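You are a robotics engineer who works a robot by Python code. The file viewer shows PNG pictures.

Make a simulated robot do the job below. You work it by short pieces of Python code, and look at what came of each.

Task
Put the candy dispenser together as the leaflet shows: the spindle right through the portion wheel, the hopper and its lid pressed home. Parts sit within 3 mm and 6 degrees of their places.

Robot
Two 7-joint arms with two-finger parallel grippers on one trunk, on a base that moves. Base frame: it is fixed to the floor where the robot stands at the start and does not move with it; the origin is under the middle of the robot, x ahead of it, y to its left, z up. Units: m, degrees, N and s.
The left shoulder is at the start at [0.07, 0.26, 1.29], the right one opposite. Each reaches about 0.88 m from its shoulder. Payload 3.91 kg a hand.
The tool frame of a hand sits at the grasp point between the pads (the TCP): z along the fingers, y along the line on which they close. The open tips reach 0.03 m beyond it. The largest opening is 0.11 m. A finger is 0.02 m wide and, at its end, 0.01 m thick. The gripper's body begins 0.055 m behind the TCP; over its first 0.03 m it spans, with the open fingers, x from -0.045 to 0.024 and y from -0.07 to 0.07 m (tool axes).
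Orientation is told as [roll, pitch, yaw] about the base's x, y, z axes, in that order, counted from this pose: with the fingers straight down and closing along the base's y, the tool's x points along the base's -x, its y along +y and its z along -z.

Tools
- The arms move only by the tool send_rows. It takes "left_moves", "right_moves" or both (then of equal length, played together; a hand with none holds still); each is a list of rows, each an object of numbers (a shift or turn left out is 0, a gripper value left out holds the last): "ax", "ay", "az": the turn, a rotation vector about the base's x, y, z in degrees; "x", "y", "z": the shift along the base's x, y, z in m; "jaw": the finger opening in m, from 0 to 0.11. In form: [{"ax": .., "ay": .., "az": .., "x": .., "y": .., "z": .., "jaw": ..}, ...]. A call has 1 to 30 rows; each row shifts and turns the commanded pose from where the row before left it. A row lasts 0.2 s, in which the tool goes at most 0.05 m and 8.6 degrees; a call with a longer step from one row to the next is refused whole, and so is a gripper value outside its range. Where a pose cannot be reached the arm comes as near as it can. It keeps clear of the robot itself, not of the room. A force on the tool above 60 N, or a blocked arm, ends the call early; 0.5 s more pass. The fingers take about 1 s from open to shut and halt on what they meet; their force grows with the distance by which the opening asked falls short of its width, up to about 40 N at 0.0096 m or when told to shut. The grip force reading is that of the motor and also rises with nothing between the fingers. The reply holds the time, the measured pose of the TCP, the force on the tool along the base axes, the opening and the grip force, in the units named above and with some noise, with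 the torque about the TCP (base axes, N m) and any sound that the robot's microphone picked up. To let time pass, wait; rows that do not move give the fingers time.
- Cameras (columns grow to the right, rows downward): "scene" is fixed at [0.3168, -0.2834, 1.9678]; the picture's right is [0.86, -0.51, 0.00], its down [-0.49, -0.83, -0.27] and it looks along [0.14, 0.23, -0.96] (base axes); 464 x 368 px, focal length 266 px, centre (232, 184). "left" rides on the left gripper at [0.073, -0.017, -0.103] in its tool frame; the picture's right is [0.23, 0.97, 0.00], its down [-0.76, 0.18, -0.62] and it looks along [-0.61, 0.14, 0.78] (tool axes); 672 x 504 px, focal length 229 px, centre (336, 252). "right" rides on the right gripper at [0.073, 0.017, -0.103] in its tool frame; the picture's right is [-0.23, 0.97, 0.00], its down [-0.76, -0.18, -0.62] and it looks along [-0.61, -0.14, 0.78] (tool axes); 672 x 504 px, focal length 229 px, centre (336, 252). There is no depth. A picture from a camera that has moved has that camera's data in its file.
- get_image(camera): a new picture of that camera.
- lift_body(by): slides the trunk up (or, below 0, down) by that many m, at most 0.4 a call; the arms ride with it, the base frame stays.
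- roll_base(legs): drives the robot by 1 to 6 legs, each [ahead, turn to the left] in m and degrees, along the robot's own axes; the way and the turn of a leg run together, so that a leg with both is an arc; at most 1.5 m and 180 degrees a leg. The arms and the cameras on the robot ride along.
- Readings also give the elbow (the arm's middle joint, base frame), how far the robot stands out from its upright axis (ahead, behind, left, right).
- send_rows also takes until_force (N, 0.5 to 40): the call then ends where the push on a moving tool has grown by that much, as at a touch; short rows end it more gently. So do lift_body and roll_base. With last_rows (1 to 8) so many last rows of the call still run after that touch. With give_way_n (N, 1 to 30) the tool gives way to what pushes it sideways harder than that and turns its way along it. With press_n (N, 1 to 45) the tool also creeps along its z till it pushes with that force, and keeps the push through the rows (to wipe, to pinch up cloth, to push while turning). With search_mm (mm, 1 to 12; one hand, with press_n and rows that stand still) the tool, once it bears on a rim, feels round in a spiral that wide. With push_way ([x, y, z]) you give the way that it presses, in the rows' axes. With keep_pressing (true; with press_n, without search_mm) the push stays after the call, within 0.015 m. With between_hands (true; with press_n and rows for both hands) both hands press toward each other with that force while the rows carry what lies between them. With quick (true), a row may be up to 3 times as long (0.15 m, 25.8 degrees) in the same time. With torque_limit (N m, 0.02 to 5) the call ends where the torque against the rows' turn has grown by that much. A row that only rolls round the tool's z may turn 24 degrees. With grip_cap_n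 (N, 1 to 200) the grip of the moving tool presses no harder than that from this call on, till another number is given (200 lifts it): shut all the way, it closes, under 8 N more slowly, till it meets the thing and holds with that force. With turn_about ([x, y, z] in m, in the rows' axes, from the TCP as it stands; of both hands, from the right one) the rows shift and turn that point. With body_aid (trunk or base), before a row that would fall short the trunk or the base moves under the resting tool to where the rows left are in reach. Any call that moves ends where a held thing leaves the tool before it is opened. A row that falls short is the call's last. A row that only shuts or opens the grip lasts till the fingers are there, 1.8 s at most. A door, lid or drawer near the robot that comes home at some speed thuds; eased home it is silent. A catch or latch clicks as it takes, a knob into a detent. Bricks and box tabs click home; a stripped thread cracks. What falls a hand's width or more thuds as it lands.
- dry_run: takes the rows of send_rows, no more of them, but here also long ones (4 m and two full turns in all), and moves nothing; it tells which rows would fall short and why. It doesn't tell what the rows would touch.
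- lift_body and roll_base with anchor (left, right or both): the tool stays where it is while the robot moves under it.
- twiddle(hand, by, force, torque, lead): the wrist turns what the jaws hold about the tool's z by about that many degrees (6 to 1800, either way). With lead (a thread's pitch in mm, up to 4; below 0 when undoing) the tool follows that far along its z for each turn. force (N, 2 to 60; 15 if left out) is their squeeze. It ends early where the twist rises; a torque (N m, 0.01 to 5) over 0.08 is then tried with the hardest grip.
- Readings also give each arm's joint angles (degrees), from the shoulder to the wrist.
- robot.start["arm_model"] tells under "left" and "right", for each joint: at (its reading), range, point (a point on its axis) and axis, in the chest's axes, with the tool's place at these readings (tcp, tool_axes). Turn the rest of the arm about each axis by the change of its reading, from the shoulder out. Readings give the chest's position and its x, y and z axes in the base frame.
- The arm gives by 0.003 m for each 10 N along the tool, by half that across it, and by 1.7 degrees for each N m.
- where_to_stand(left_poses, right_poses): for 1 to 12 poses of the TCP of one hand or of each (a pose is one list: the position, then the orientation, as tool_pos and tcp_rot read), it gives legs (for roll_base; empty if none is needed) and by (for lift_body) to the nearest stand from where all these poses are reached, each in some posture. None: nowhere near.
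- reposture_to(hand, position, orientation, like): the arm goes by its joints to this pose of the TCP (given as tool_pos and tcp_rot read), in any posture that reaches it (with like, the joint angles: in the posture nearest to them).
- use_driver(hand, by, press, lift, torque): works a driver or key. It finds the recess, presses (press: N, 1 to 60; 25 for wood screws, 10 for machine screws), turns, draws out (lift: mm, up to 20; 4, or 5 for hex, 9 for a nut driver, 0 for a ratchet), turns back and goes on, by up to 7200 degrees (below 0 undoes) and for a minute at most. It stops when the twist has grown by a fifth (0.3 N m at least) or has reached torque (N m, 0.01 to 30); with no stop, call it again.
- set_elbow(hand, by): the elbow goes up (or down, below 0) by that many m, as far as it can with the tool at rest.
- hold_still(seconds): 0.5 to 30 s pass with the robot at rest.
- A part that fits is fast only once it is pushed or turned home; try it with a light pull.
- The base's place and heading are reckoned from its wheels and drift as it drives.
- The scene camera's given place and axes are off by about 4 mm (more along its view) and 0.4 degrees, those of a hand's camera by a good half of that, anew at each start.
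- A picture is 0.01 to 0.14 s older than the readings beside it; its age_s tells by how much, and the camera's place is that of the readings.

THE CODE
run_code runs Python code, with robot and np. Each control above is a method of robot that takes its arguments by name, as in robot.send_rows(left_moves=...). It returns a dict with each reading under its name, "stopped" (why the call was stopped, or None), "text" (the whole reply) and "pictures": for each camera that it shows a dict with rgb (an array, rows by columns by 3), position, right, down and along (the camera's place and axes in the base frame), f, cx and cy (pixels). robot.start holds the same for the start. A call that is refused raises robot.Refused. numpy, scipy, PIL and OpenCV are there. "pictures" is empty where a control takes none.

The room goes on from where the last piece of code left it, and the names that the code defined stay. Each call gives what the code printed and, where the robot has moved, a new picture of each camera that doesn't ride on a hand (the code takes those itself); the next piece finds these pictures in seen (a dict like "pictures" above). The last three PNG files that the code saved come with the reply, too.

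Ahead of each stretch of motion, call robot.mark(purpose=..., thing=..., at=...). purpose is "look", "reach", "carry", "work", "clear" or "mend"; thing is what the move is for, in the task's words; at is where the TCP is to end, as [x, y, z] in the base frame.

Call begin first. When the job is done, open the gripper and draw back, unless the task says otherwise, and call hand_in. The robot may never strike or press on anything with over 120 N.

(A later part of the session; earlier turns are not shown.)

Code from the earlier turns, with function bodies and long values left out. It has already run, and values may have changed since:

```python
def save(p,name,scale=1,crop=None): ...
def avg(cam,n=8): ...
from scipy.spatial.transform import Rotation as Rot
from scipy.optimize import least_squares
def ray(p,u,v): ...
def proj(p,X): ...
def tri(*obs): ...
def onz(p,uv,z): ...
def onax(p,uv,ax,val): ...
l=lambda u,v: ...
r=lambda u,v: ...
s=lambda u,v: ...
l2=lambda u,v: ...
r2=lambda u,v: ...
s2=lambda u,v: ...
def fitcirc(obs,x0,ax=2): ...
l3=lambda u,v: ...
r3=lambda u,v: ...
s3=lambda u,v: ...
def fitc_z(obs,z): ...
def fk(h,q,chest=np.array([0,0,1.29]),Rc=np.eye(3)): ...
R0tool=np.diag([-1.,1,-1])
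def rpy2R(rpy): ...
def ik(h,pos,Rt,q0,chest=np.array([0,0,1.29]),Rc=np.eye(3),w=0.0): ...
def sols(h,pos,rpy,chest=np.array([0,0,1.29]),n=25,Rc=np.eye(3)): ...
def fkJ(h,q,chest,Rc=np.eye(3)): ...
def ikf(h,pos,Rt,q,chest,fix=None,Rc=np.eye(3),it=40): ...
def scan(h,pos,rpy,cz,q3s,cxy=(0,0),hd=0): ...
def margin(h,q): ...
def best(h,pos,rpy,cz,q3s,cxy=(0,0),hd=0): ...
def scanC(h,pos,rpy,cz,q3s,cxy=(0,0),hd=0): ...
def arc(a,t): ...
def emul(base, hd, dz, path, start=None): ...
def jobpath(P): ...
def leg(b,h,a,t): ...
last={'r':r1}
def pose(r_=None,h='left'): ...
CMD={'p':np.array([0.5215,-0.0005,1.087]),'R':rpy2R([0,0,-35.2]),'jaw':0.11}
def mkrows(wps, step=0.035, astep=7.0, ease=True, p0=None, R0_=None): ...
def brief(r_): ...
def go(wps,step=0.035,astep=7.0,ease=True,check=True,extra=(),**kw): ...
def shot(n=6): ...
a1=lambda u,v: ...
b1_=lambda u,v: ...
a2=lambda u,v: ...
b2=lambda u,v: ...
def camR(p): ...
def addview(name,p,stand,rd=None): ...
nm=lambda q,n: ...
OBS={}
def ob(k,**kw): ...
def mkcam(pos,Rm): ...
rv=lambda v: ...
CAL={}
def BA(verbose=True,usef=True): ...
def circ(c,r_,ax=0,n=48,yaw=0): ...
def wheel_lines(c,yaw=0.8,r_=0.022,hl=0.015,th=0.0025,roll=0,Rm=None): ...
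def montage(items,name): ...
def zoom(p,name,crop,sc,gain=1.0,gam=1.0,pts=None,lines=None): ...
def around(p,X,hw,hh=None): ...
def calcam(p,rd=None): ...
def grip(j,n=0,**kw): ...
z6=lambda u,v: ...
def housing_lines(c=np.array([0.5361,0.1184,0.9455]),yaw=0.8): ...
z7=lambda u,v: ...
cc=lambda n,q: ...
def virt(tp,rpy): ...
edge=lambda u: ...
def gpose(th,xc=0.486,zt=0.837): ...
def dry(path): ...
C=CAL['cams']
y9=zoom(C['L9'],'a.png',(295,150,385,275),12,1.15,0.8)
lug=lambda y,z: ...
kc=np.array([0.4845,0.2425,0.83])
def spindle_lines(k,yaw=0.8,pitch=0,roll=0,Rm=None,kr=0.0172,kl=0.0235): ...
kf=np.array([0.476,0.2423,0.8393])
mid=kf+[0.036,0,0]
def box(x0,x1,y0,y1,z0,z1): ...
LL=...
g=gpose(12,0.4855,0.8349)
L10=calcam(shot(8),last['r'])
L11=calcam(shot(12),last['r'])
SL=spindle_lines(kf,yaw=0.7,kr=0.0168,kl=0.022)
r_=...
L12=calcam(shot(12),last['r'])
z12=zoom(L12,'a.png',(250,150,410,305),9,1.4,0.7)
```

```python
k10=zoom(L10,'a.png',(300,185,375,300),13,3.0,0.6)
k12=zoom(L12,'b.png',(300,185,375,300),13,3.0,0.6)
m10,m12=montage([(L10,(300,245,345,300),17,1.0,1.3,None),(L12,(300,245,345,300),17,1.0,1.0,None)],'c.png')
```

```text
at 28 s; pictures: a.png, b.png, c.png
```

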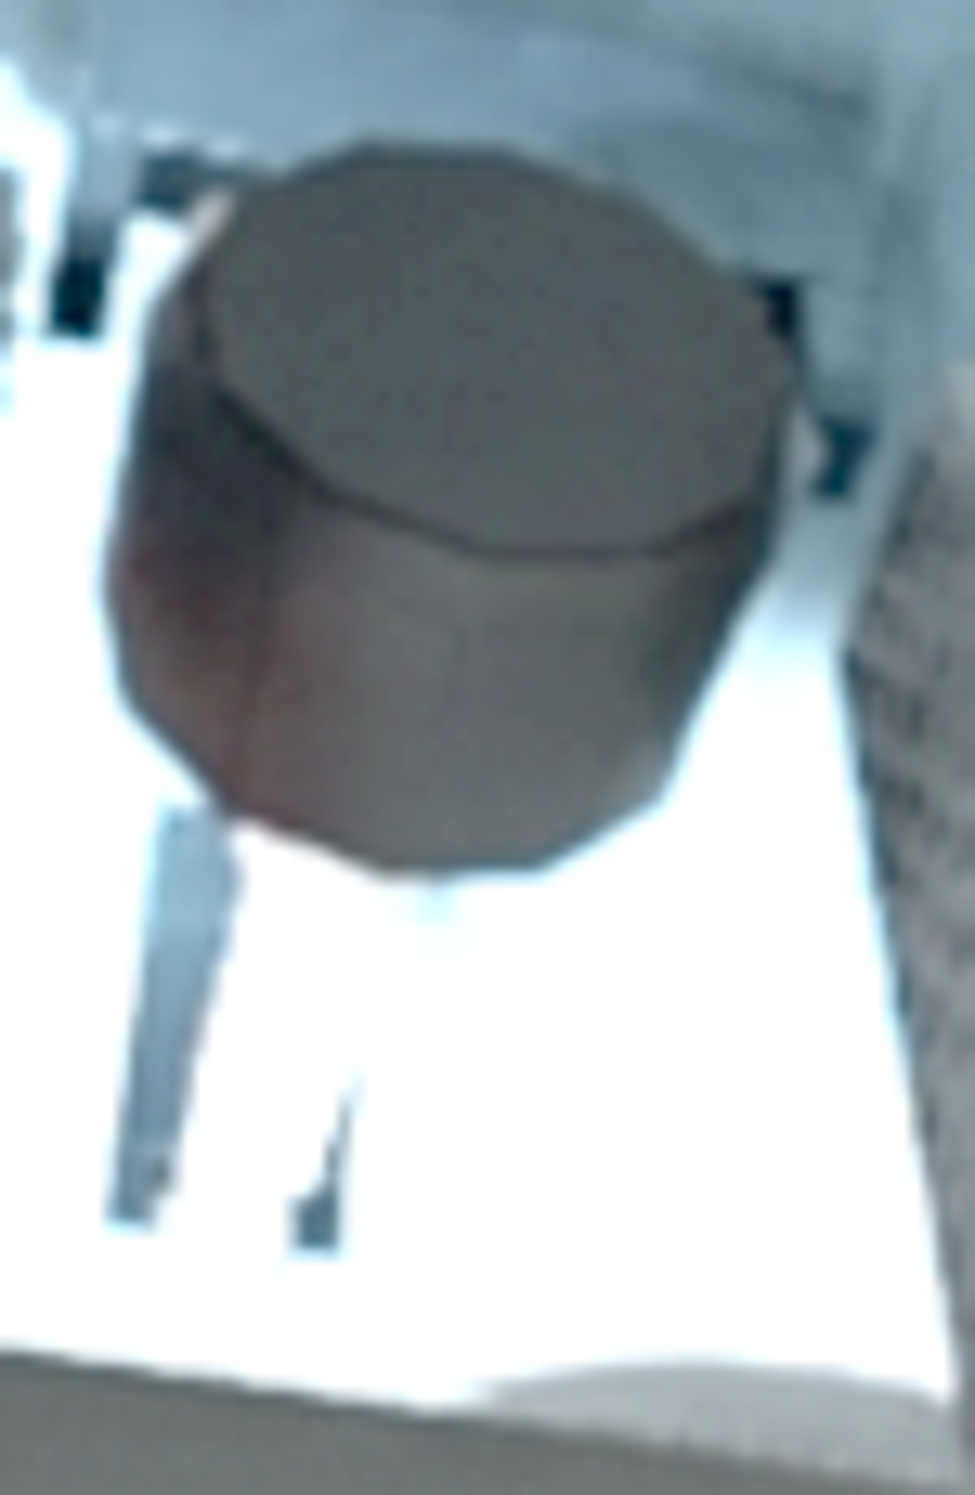

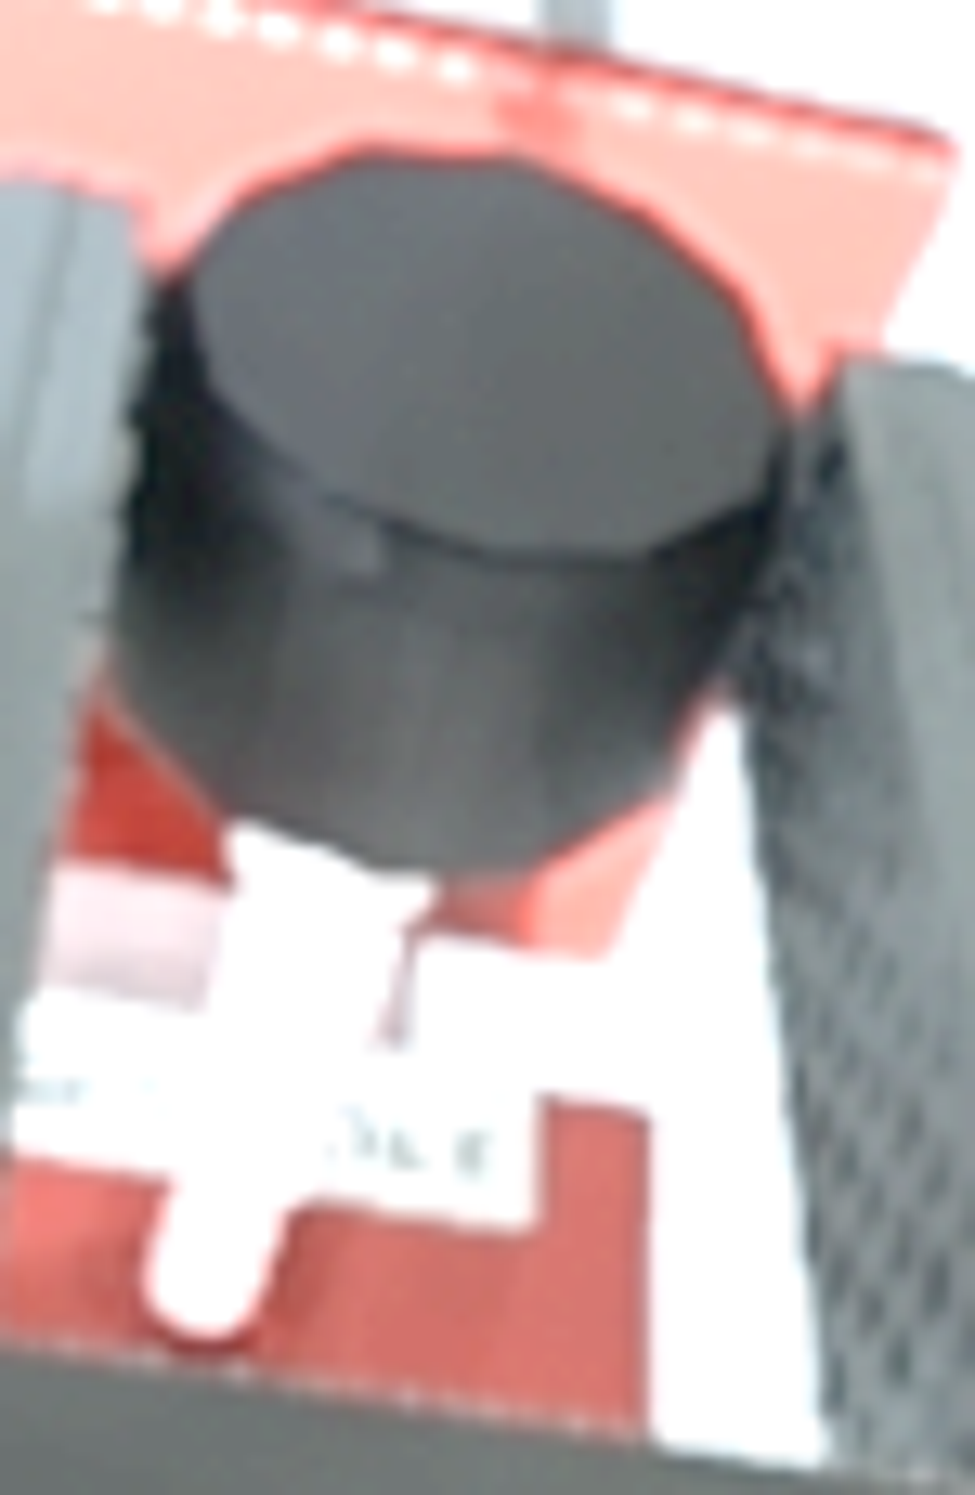

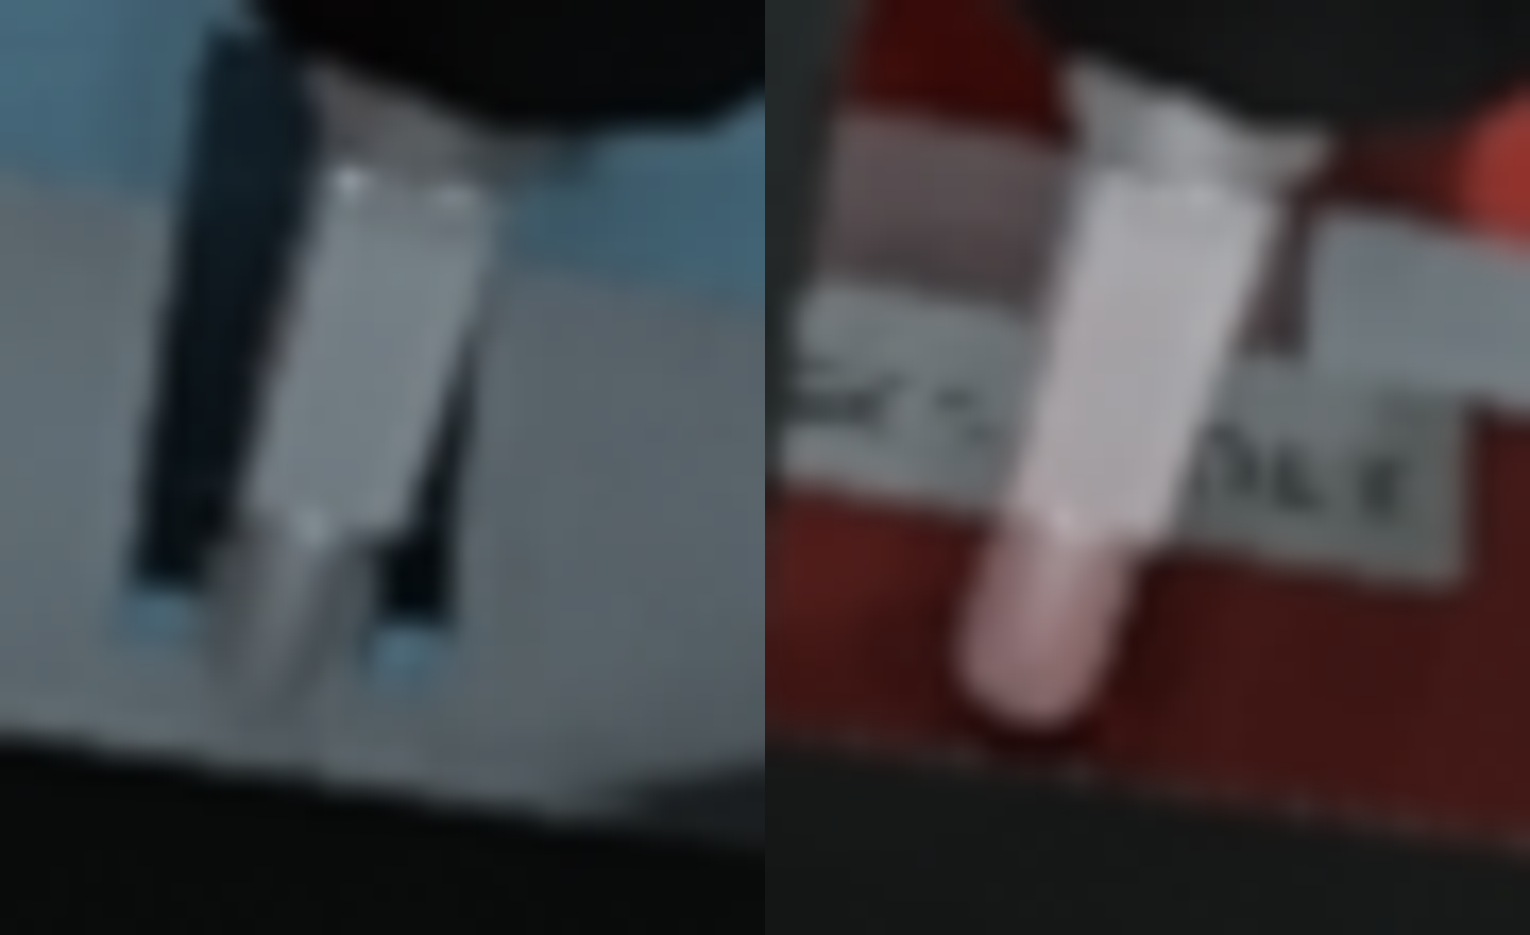

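```python
addview('L12',L12['raw'],1,(last['r']['left_tool_pos'],last['r']['left_tcp_rot']))
addview('L10',L10['raw'],1,([0.4794,0.2422,0.8645],[0,-12,0.8]))
ob('screwR',L12=z12(167,547));ob('botFL',L12=k12(650,1110));ob('plateFR',L12=z12(268,232));ob('plateFL',L12=z12(1120,418));ob('plateBL',L12=z12(876,990))
ob('sqB',L10=m10(318,535));ob('knobF',L10=k10(487,352))
BA(False);C=CAL['cams'];X=CAL['X']
for k in ('hole','rearhole','knobF','sqB','botFL','screwR'): print(k,X[k],{n:round(float(np.linalg.norm(proj(C[n],X[k])[0]-uv)),1) for n,uv in OBS[k].items()})
for n in ('L10','L12'): print(n,CAL['tools'][n][0],Rot.from_matrix(CAL['tools'][n][1]@R0tool.T).as_euler('xyz',degrees=True))
# fit spindle model on the cradle (L9, L10, L3, L1) 
def v12(k,r_,x): a=np.radians(30*k);return np.array([x,r_*np.sin(a),r_*np.cos(a)])
def model(par):
    r1,r2,kl,h,xs=par
    return dict(F0=v12(0,r1,0),F1=v12(1,r1,0),F2=v12(2,r1,0),Fm1=v12(-1,r1,0),Fm2=v12(-2,r1,0),F6=v12(6,r1,0),F7=v12(7,r1,0),B0=v12(0,r2,kl),B1=v12(1,r2,kl),B2=v12(2,r2,kl),Bm1=v12(-1,r2,kl),Bm2=v12(-2,r2,kl),Sm=np.array([xs,-h,h]),Sp=np.array([xs,h,h]),K=np.zeros(3),SB=np.array([xs,0,h]))
o10=dict(F0=k10(485,553),F1=k10(660,553),Fm1=k10(325,493),Fm2=k10(215,388),F6=k10(505,148),F7=k10(362,140),B0=k10(385,877),B1=k10(545,876),B2=k10(665,800),Bm2=k10(118,700),Sm=m10(240,513),Sp=m10(400,545))
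o12=dict(F0=k12(480,555),F1=k12(650,555),F2=k12(765,490),Fm1=k12(320,495),Fm2=k12(212,392),F6=k12(517,157),F7=k12(365,145),B0=k12(378,874),B1=k12(535,876),B2=k12(668,795),Sm=m12(1005,510),Sp=m12(1167,547))
o9=dict(B0=y9(425,868),B1=y9(565,868),B2=y9(657,825),Bm1=y9(305,820),Bm2=y9(212,725),Sm=y9(257,1187),Sp=y9(363,1207),F6=y9(527,285),F7=y9(410,275))
obs=[('L10',k,q[1]) for k,q in o10.items()]+[('L9',k,q[1]) for k,q in o9.items()]+[(n,'K',OBS['knobF'][n]) for n in ('L0','R0','L3')]+[(n,'SB',OBS['sqB'][n]) for n in ('L0','L1','L3')]
def fr(x):
    M=model(x[6:]);Rm=Rot.from_euler('xyz',x[3:6],degrees=True).as_matrix()
    return np.concatenate([proj(C[n],Rm@M[k]+x[:3])[0]-uv for n,k,uv in obs])
res=least_squares(fr,[0.476,0.2423,0.8393,0,0,0.7,0.0148,0.0168,0.022,0.004,0.07],x_scale=[1e-3]*3+[1]*3+[1e-3]*5);print('cradle',res.x,np.sqrt(np.mean(res.fun**2)))
xs_=res.x;M=model(xs_[6:]);Rs=Rot.from_euler('xyz',xs_[3:6],degrees=True).as_matrix()
t10,T10=CAL['tools']['L10'];t12,T12=CAL['tools']['L12']
SPp=T10.T@(xs_[:3]-t10);SPR=T10.T@Rs
k0=t12+T12@SPp;R12=T12@SPR;print('carried over',k0,Rot.from_matrix(R12).as_euler('xyz',degrees=True),'tip',k0+R12@[0.091,0,0])
def fr2(x):
    Rm=Rot.from_euler('xyz',x[3:6],degrees=True).as_matrix()
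    return np.r_[np.concatenate([proj(C['L12'],Rm@M[k]+x[:3])[0]-q[1] for k,q in o12.items()])/0.3,(x[:3]-k0)/0.0005,(x[3:]-Rot.from_matrix(R12).as_euler('xyz',degrees=True))/[3,0.7,0.7]]
res2=least_squares(fr2,np.r_[k0,0,0,0.7],x_scale=[1e-3]*3+[1]*3);Rm=Rot.from_euler('xyz',res2.x[3:],degrees=True).as_matrix();print('in hand',res2.x,'tip',res2.x[:3]+Rm@[0.091,0,0],np.sqrt(np.mean(res2.fun**2)))
zoom(C['L12'],'a.png',(285,220,375,300),14,1.6,0.7,lines=housing_lines(np.array([0.5356,0.118,0.9452]))+spindle_lines(res2.x[:3],Rm=Rm)[2:])
```

```text
L12 cam-derived [0.4072 0.1154 0.9625] [  0.0181 -11.9509   0.8   ] read ([0.4057, 0.1167, 0.9599], [0.0, -11.9, 0.8])
L10 cam-derived [0.4792 0.2425 0.8665] [ -0.0074 -11.983    0.8037] read ([0.4794, 0.2422, 0.8645], [0, -12, 0.8])
mount [ 0.0026 -0.0006  0.0007] [-0.1401  0.2172  0.0955] finger [-0.0006  0.0003  0.0009] rms 0.7402867255078899
drift 0 [ 0.0011 -0.0004  0.    ] -0.23397766964118352
drift 1 [0. 0. 0.] 0.0
hole [0.5017 0.1175 0.9343] {'L0': 0.1, 'R0': 0.5, 'L1': 0.2, 'L2': 0.1, 'L6': 0.3, 'L7': 0.2}
rearhole [0.5517 0.1182 0.9337] {'L0': 0.1, 'R0': 0.3, 'L1': 0.1, 'L2': 0.2}
knobF [0.476 0.242 0.841] {'L0': 0.8, 'R0': 0.6, 'L3': 0.2, 'L9': 0.2, 'L10': 0.1}
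sqB [0.5458 0.2431 0.8438] {'L0': 0.1, 'L1': 0.5, 'L3': 0.3, 'L9': 0.1, 'L10': 0.1}
botFL [0.5014 0.1531 0.905 ] {'L0': 0.6, 'R0': 0.4, 'L1': 0.5, 'L3': 0.2, 'L12': 0.4}
screwR [0.5358 0.0458 0.8052] {'L1': 0.2, 'L2': 0.1, 'L3': 0.1, 'L6': 0.1, 'L7': 0.1, 'L12': 0.3}
L10 [0.4795 0.2424 0.8656] [ -0.0019 -11.9917   0.7932]
L12 [0.406  0.1161 0.9608] [ -0.0419 -11.8743   0.8534]
cradle [ 0.4759  0.2422  0.8399 -0.3352  0.2367  0.6455  0.0148  0.0166  0.0212  0.0041  0.0697] 0.39913906981513814
carried over [0.4024 0.1159 0.935 ] [-0.3746  0.354   0.6973] tip [0.4934 0.117  0.9344]
in hand [0.4025 0.1161 0.9348 0.5358 0.3342 0.8597] tip [0.4935 0.1174 0.9343] 1.296927394980826
at 28 s; pictures: a.png
```

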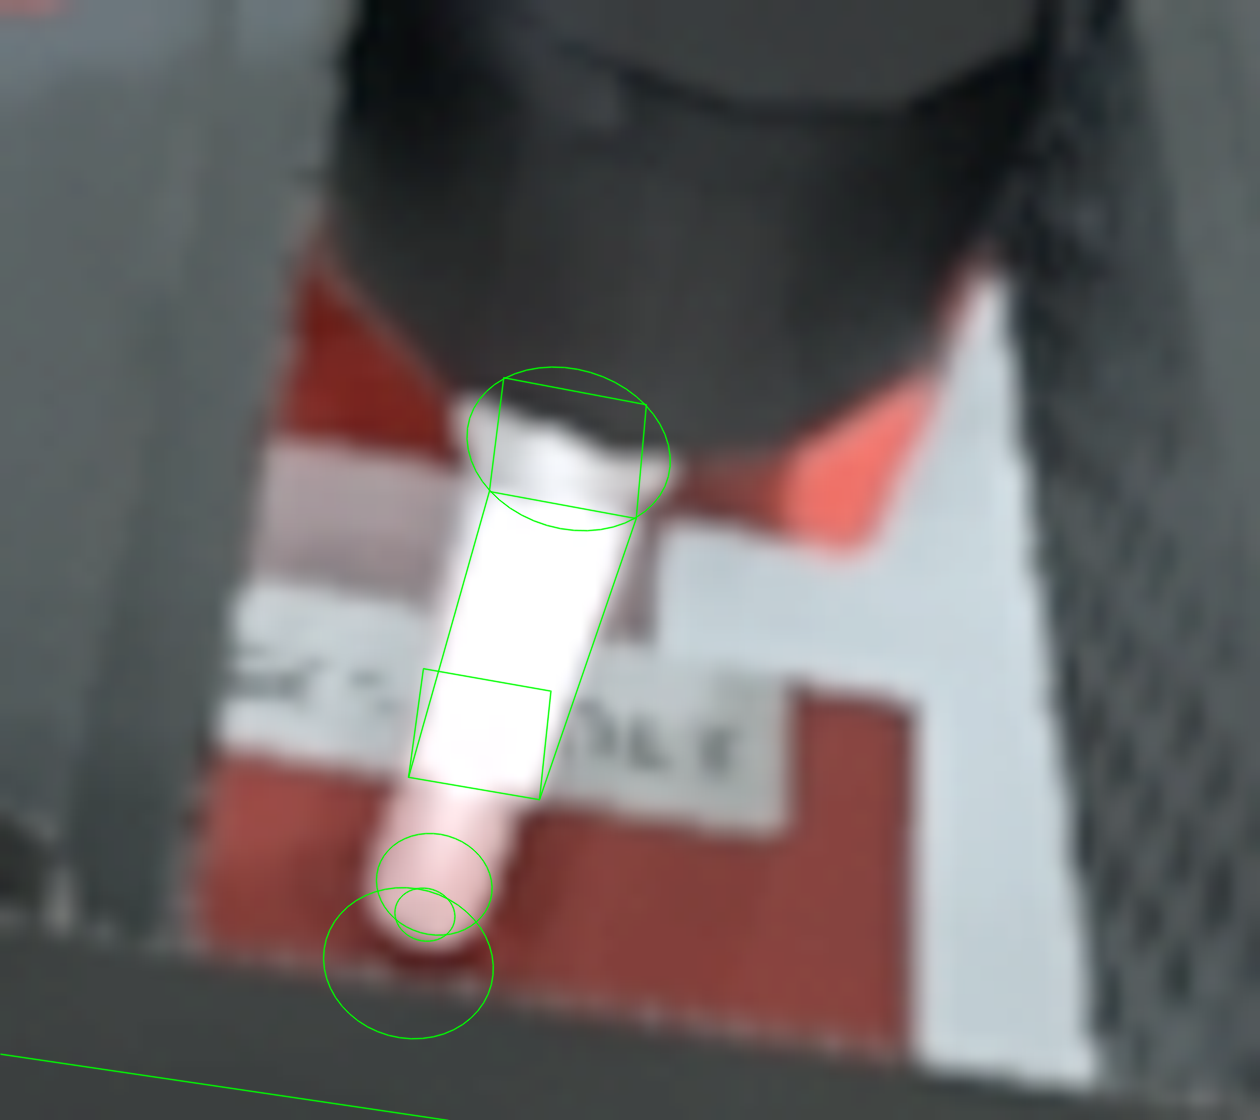

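```python
cr=(295,270,340,300)
a=C['L12']['rgb'][cr[1]:cr[3],cr[0]:cr[2]].astype(float)
print(a[14:24,9:30,0].astype(int))
HL=housing_lines(np.array([0.5356,0.118,0.9452]))
montage([(C['L12'],cr,17,2.6,1.0,None),(C['L12'],cr,17,2.6,1.0,HL)],'a.png')
h=X['hole'];montage([(C['L7'],around(C['L7'],h,20,14),18,2,1,HL),(C['R0'],around(C['R0'],h,20,14),18,2,1,HL)],'b.png')
```

```text
[[ 62  60  57  55  54  53  53  80 116 128 130 133 136 137 128  97  59  46  49  50  53]
 [ 62  61  59  56  54  54  50  64  96 115 124 129 133 131 116  81  51  48  49  51  55]
 [ 59  59  59  57  56  54  49  49  63  85 107 119 126 112  86  64  55  52  51  53  58]
 [ 56  58  57  57  56  52  47  43  40  51  66  76  81  69  51  49  56  56  54  56  59]
 [ 50  54  53  54  53  50  46  47  42  34  34  36  37  35  37  46  56  55  55  58  60]
 [ 33  37  38  40  42  44  44  48  46  38  35  36  35  38  44  45  49  50  52  56  58]
 [ 24  24  25  26  28  30  30  33  34  32  33  35  35  41  48  44  43  46  50  53  56]
 [ 22  22  22  22  22  22  23  23  24  24  25  25  26  28  33  32  32  37  43  45  51]
 [ 22  21  22  22  22  22  22  22  22  22  21  21  21  21  22  23  24  25  28  29  33]
 [ 21  22  22  22  22  22  22  22  22  21  21  21  21  21  21  21  21  21  22  22  23]]
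at 28 s; pictures: a.png, b.png
```

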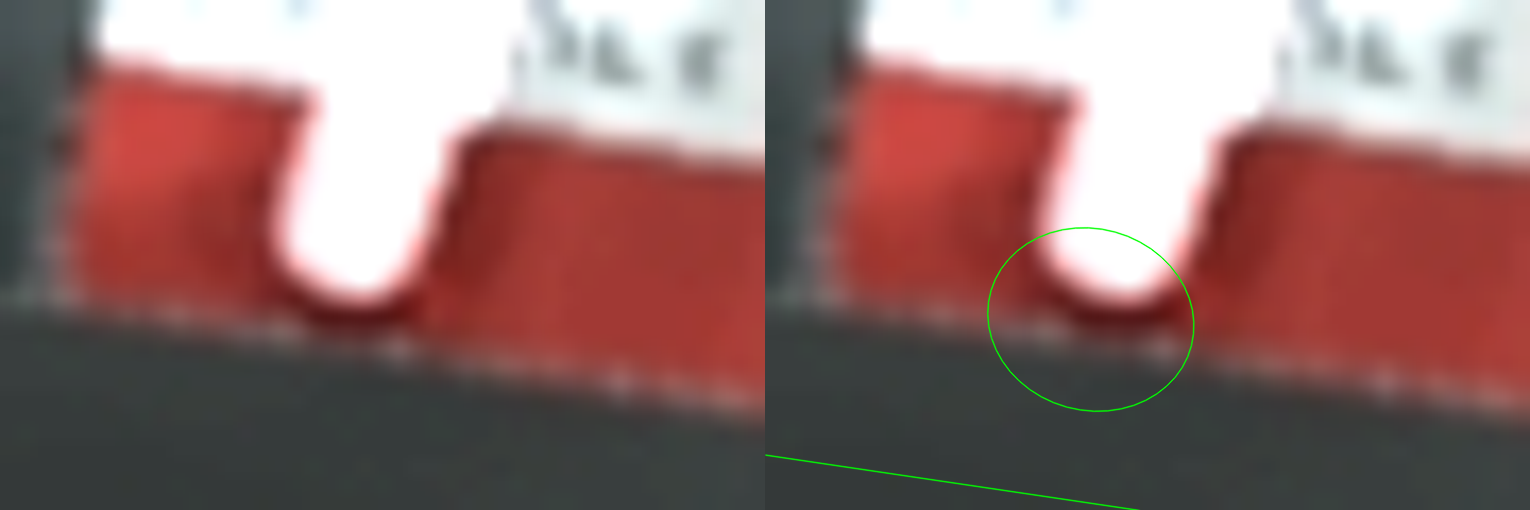

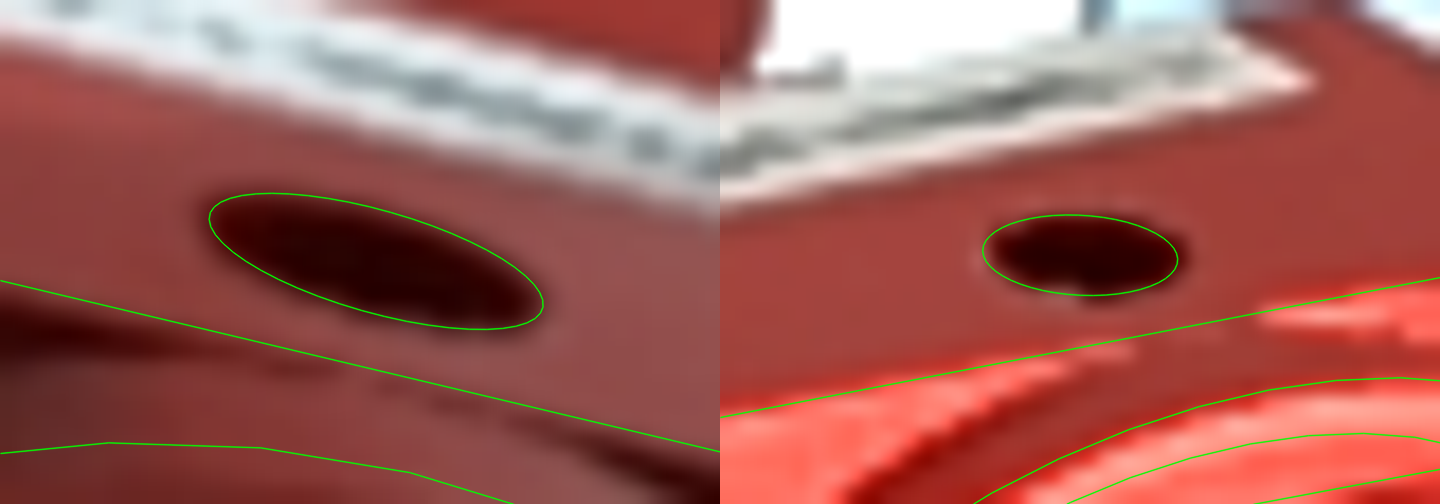

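```python
robot.mark(purpose='work',thing='spindle through the portion wheel',at=[0.483,0.1168,0.960])
axd=np.array([np.cos(np.radians(0.8)),np.sin(np.radians(0.8)),0])
tipW=res2.x[:3]+Rm@[0.091,0,0];tcpW=CAL['tools']['L12'][0]
dR=rv([np.radians(1.5),np.radians(-0.2),0])
tipT=np.array([0.5017,0.1175,0.9341])+axd*(tipW[0]-0.5017)
dP=(tipT+dR@(tcpW-tipW))-tcpW;print(dP)
p0=CMD['p']+dP
r_=go([(p0+axd*0.004,dR@CMD['R'],None),(p0+axd*0.024,None,None)],step=0.004,until_force=4)
L13=calcam(shot(12),last['r'])
z13=zoom(L13,'a.png',(280,225,370,305),14,1.6,0.8)
```

```text
[-0.0001 -0.0007 -0.0006]
stopped: None | t 30.3 pos [0.4289, 0.1166, 0.9593] rot [1.4, -12.2, 0.5] F [0.1, -0.5, -0.1] T [-0.01, -0.01, 0.01] w 0.0326 gf 39.9
   q [83.2, -22.2, 124.2, 120.1, 51.0, -32.5, -143.5] elbow [0.3204, -0.0956, 1.3359] chest [-0.1109, 0.0348, 1.3952]
   >> left joints allow a turn about the tool's z of: [30.0, -320.0]
tool [0.4293 0.1161 0.9598] [  1.4013 -12.1729   0.5042]
at 30 s; pictures: scene, a.png
```

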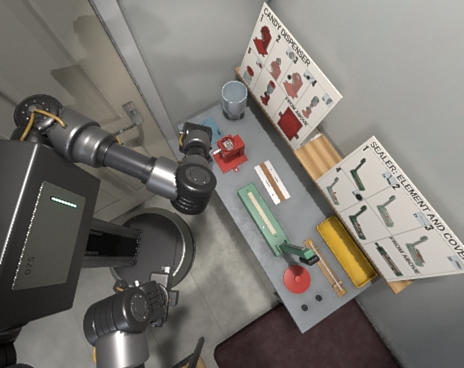

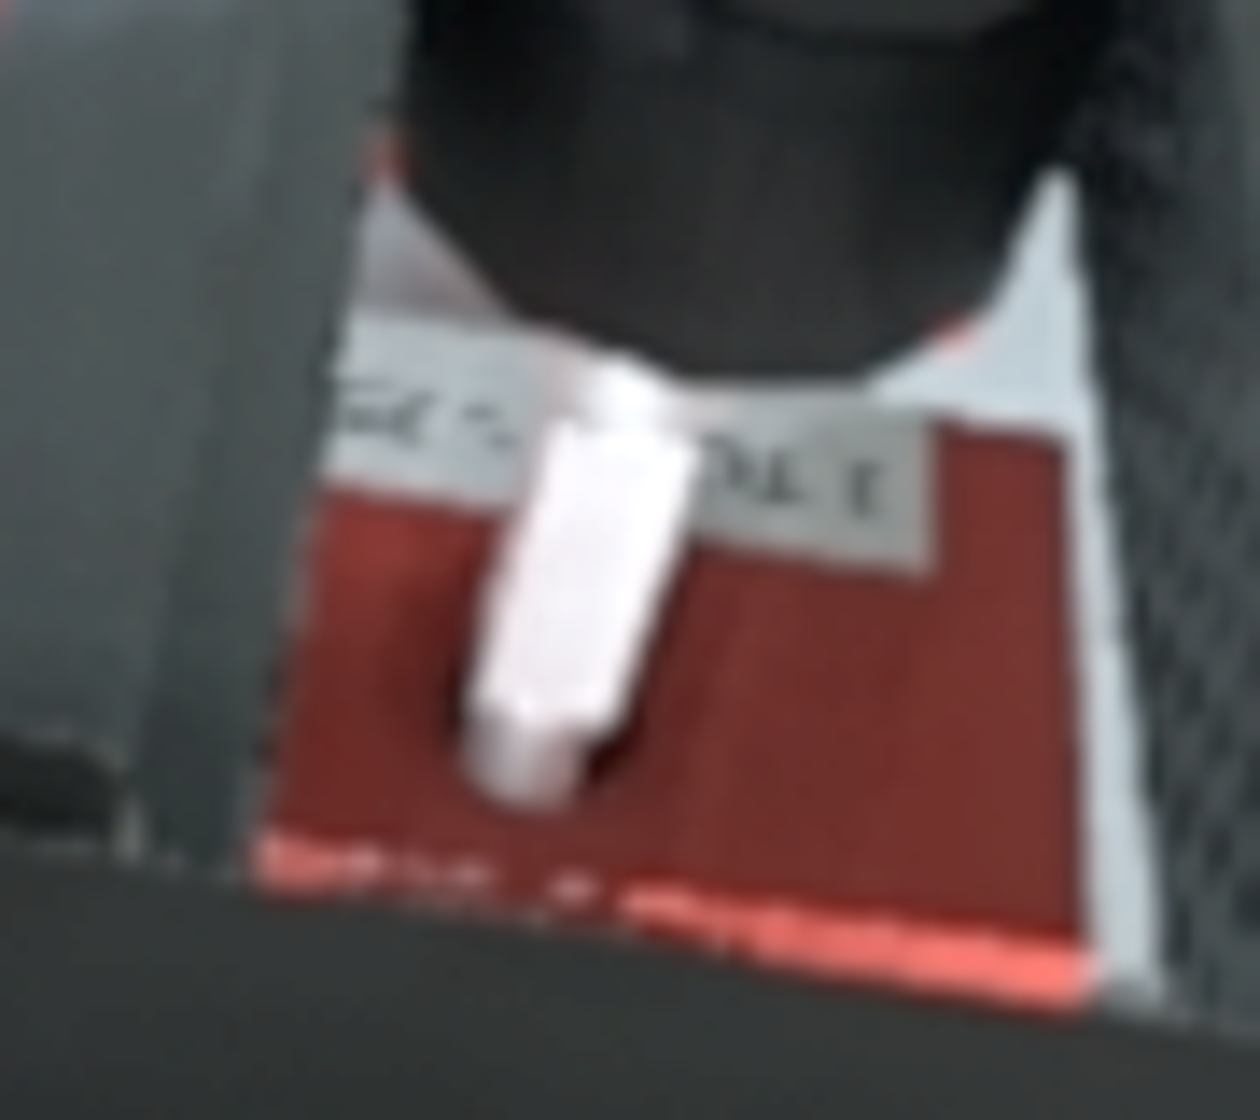

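```python
SPp=T12.T@(res2.x[:3]-t12);SPR=T12.T@Rm
def sp_now(c):
    k=c['tp']+c['tR']@SPp;Rk=c['tR']@SPR;return k,Rk
k,Rk=sp_now(L13);print(k,Rot.from_matrix(Rk).as_euler('xyz',degrees=True),'sq',k+Rk@[0.07,0,0],'tip',k+Rk@[0.091,0,0])
print('botFL',proj(L13,X['botFL']),z13(1068,437)[1],'topFL',proj(L13,X['topFL']),z13(1090,945)[1])
cr=(300,255,340,295)
montage([(L13,cr,19,2.2,1.0,None),(L13,cr,19,2.2,1.0,HL+spindle_lines(k,Rm=Rk)[2:])],'a.png')
```

```text
[0.426  0.1167 0.9338] [1.9464 0.0317 0.8156] sq [0.496  0.1177 0.9338] tip [0.517  0.118  0.9338]
botFL [[355.9737 256.3052]] (356.2857142857143, 256.2142857142857) topFL [[357.8492 292.7559]] (357.8571428571429, 292.5)
at 30 s; pictures: a.png
```

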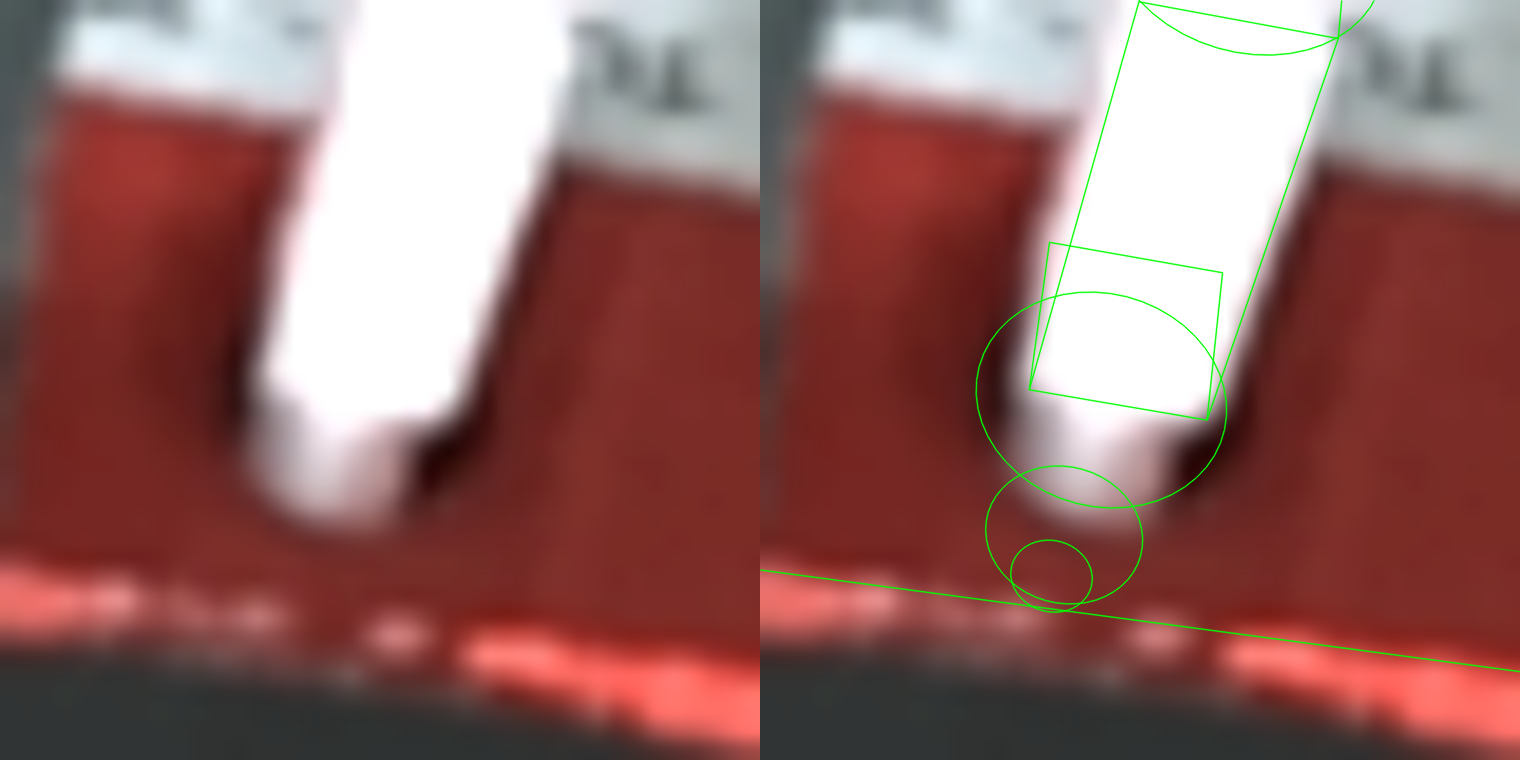

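```python
p0=CMD['p']+np.array([0,0,0.0003])
r_=go([(p0+axd*0.003,None,None),(p0+axd*0.056,None,None)],step=0.003,until_force=6)
L14=calcam(shot(12),last['r'])
k,Rk=sp_now(L14);print(k,'inner face',k+Rk@[0.022,0,0],'sq',k+Rk@[0.07,0,0],'tip',k+Rk@[0.091,0,0])
z14=zoom(L14,'a.png',(265,175,405,310),10,1.6,0.8,lines=HL+spindle_lines(k,Rm=Rk,kr=0.0168,kl=0.0212)[:2])
```

```text
stopped: stopped in row 20 (left hand): the force on the tool changed by as much as was asked; the commanded pose now lies on the row's line, as far along as the tool got | t 35.2 pos [0.4822, 0.1172, 0.9604] rot [1.6, -11.9, 0.6] F [-1.9, 0.4, -0.4] T [0.01, 0.03, 0.0] w 0.0326 gf 40.0
   q [83.2, -17.9, 121.9, 109.9, 50.5, -25.6, -139.9] elbow [0.3417, -0.0768, 1.341] chest [-0.1117, 0.034, 1.4004]
   >> left joints allow a turn about the tool's z of: [30.0, -320.0]
   >> stopped in row 20 (left hand): the force on the tool changed by as much as was asked; the commanded pose now lies on the row's line, as far along as the tool got
tool [0.4817 0.1161 0.9608] [  1.5351 -11.8818   0.6589]
[0.4782 0.1168 0.9349] inner face [0.5002 0.1172 0.9348] sq [0.5482 0.118  0.9345] tip [0.5692 0.1184 0.9344]
at 35 s; pictures: scene, a.png
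```

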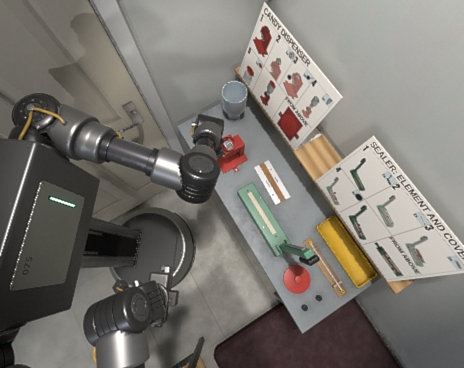

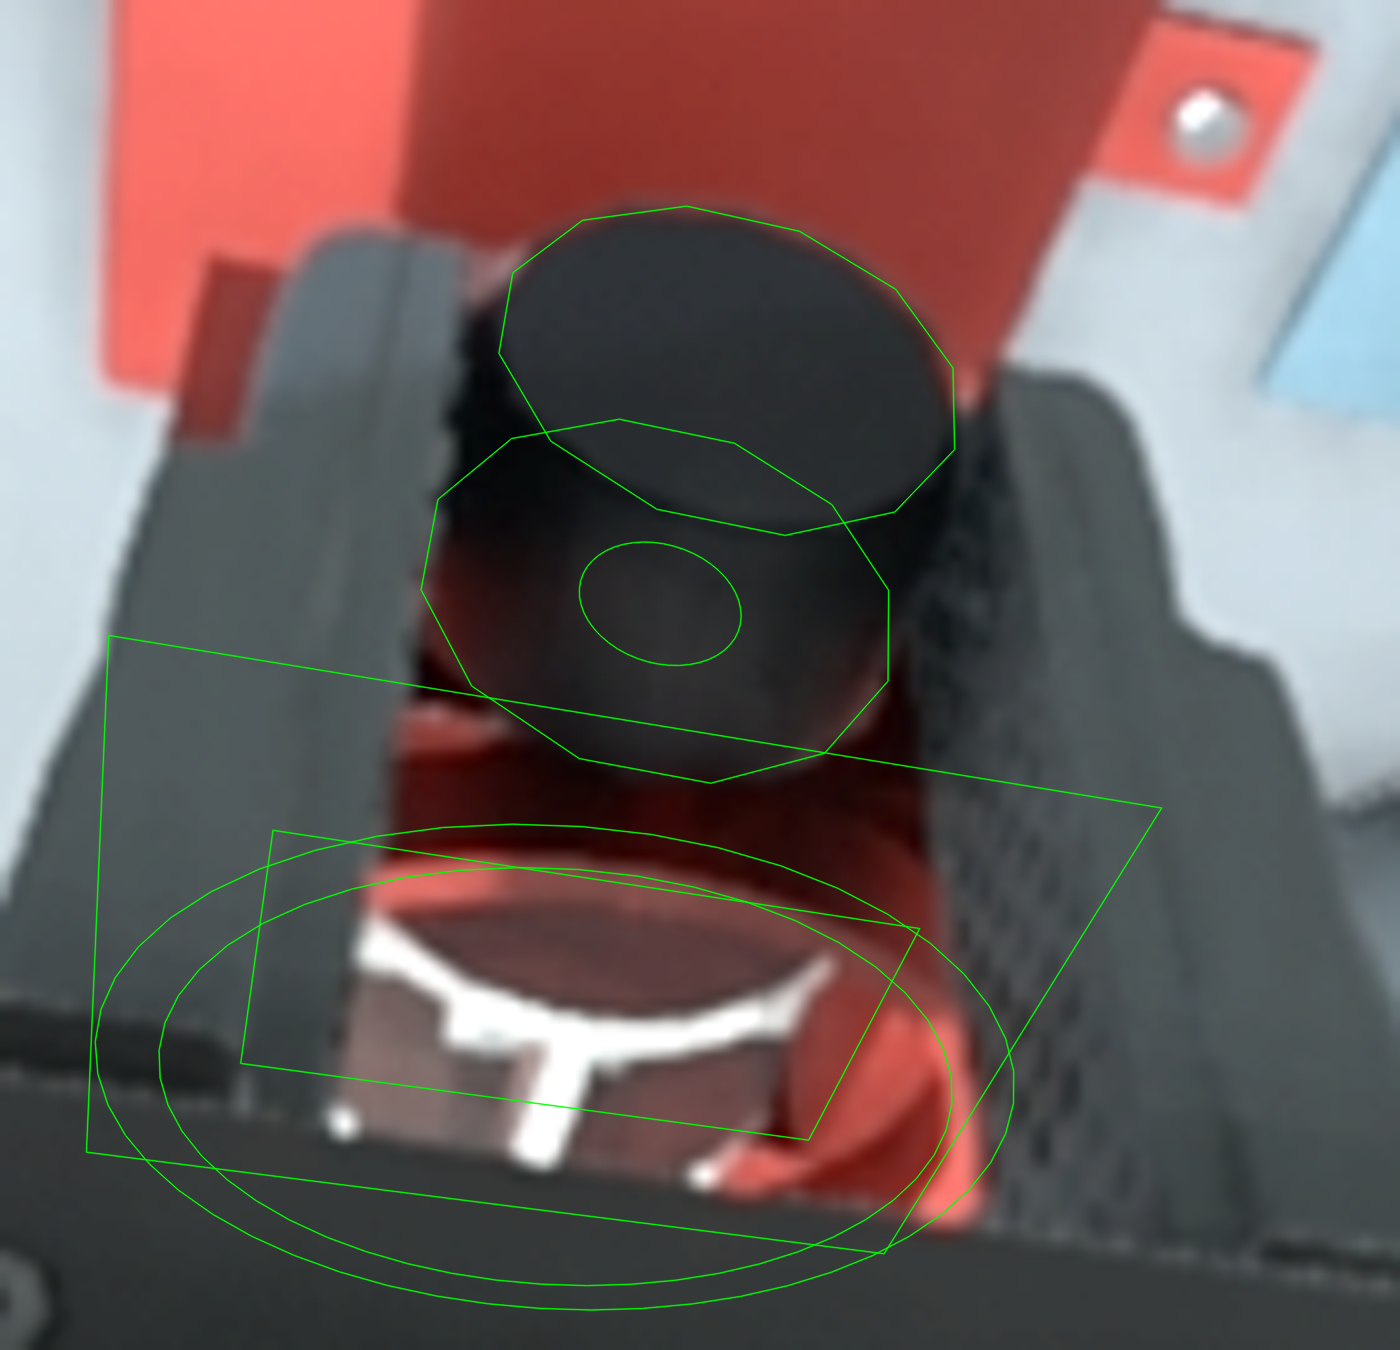

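```python
def nudge(v,n,**kw):
    v=np.array(v,float)/n
    r_=robot.send_rows(left_moves=[dict(x=float(v[0]),y=float(v[1]),z=float(v[2]))]*n+[{}]*kw.pop('still',0),**kw);last['r']=r_;brief(r_)
    CMD['p']=pose(r_)[0] if r_['stopped'] else CMD['p']+v*n
    return r_
r_=nudge(axd*0.006,6,until_force=16)
L15=calcam(shot(12),last['r'])
z15=zoom(L15,'a.png',(265,175,405,310),10,1.6,0.8)
```

```text
stopped: None | t 36.6 pos [0.4822, 0.117, 0.9604] rot [1.7, -11.8, 0.7] F [-13.1, 1.0, -0.5] T [0.06, 0.18, -0.11] w 0.0326 gf 39.9
   q [83.0, -17.9, 121.7, 109.5, 50.3, -25.2, -139.5] elbow [0.3436, -0.0773, 1.3386] chest [-0.1144, 0.034, 1.4005]
   >> left joints allow a turn about the tool's z of: [40.0, -320.0]
tool [0.4814 0.1173 0.9607] [  1.7218 -11.779    0.6684]
at 37 s; pictures: scene, a.png
```

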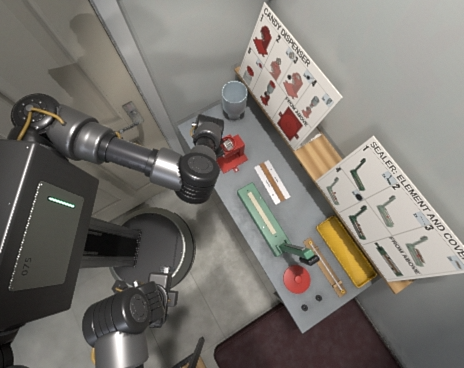

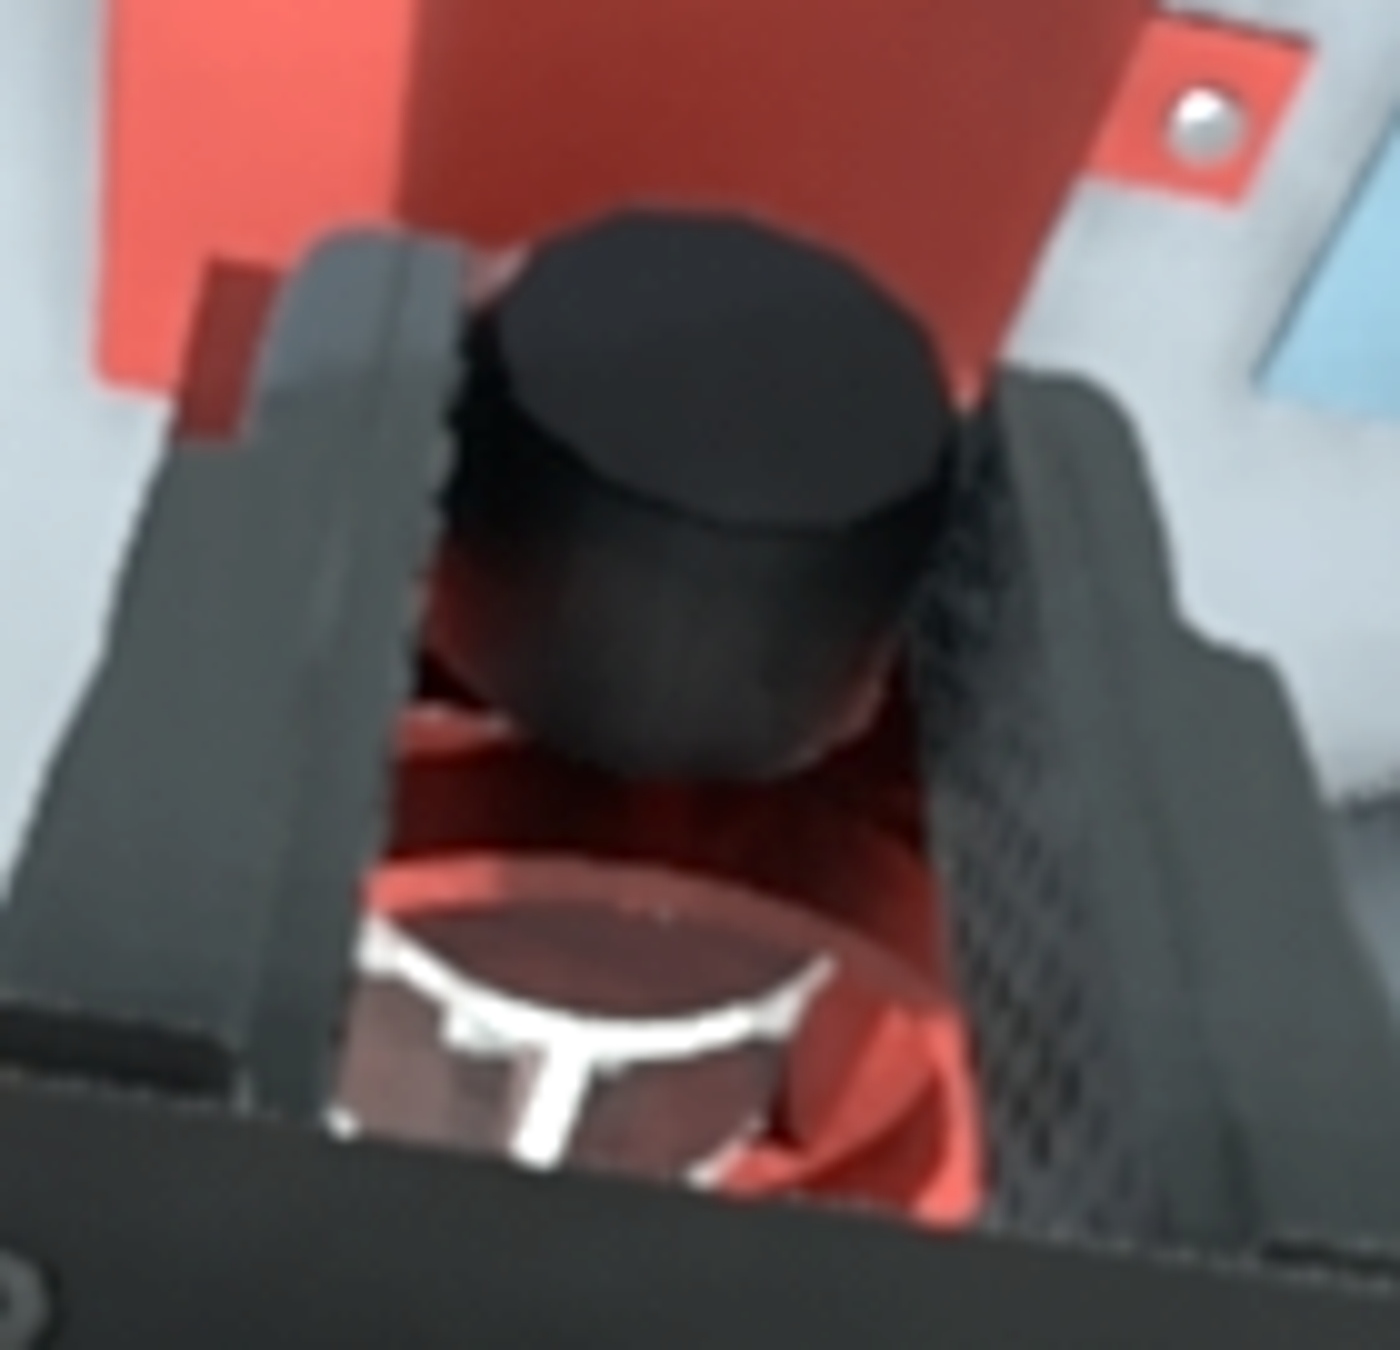

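```python
def pnp(c,pairs,sp=0.002,sr=0.15):
    Rc=camR(c)
    def mk(x): 
        d=mkcam(c['position']+x[:3],rv(np.radians(x[3:]))@Rc);d['rgb']=c['rgb'];return d
    def f(x):
        d=mk(x);return np.r_[np.concatenate([proj(d,P)[0]-q[1] for P,q in pairs])/0.3,x[:3]/sp,x[3:]/sr]
    r_=least_squares(f,np.zeros(6),x_scale=[1e-3]*3+[0.1]*3);d=mk(r_.x)
    d['tR']=camR(d)@CAL['mr'].T;d['tp']=d['position']-d['tR']@CAL['mp']
    print('pnp',r_.x,'res px',(r_.fun[:-6]*0.3).round(1),'tool',d['tp']);return d
L15c=pnp(L15,[(X['botFR'],z15(208,257)),(X['screwL'],z15(1205,125)),(X['tabL1'],z15(1318,43)),(X['trayBR'],z15(1257,385))])
k,Rk=sp_now(L15c);print(k,'inner face',k+Rk@[0.022,0,0])
print('top edge',[onax(L15c,z15(*q)[1],0,0.5019) for q in [(400,706),(500,722)]])
for z in (0.955,0.956,0.957,0.958): print(z,[np.linalg.norm(onz(L15c,z15(*q)[1],z)[:2]-[0.5356,0.118]).round(4) for q in [(400,912),(600,900),(800,945),(945,1100),(400,865),(600,857),(800,900),(985,1150)]])
zoom(L15c,'a.png',(200,100,450,320),6,1.6,0.7,lines=HL,pts=[X[k_] for k_ in ('botFR','screwL','screwR','tabL1','trayBR','plateFR','plateFL','trayFR')])
```

```text
pnp [-0.0003 -0.0009 -0.0008  0.052  -0.1245 -0.1127] res px [ 0.1 -0.2 -0.  -0.3 -0.1  0.   0.   0.5] tool [0.4813 0.1162 0.9601]
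[0.4779 0.117  0.9342] inner face [0.4999 0.1173 0.9341]
top edge [array([0.5019, 0.1007, 0.946 ]), array([0.5019, 0.1073, 0.946 ])]
0.955 [np.float64(0.0277), np.float64(0.0282), np.float64(0.029), np.float64(0.0293), np.float64(0.0326), np.float64(0.0329), np.float64(0.0332), np.float64(0.033)]
0.956 [np.float64(0.029), np.float64(0.0296), np.float64(0.0301), np.float64(0.0293), np.float64(0.0338), np.float64(0.0342), np.float64(0.0343), np.float64(0.0326)]
0.957 [np.float64(0.0303), np.float64(0.031), np.float64(0.0313), np.float64(0.0295), np.float64(0.0351), np.float64(0.0355), np.float64(0.0355), np.float64(0.0323)]
0.958 [np.float64(0.0315), np.float64(0.0323), np.float64(0.0324), np.float64(0.0297), np.float64(0.0363), np.float64(0.0369), np.float64(0.0367), np.float64(0.0321)]
at 37 s; pictures: a.png
```

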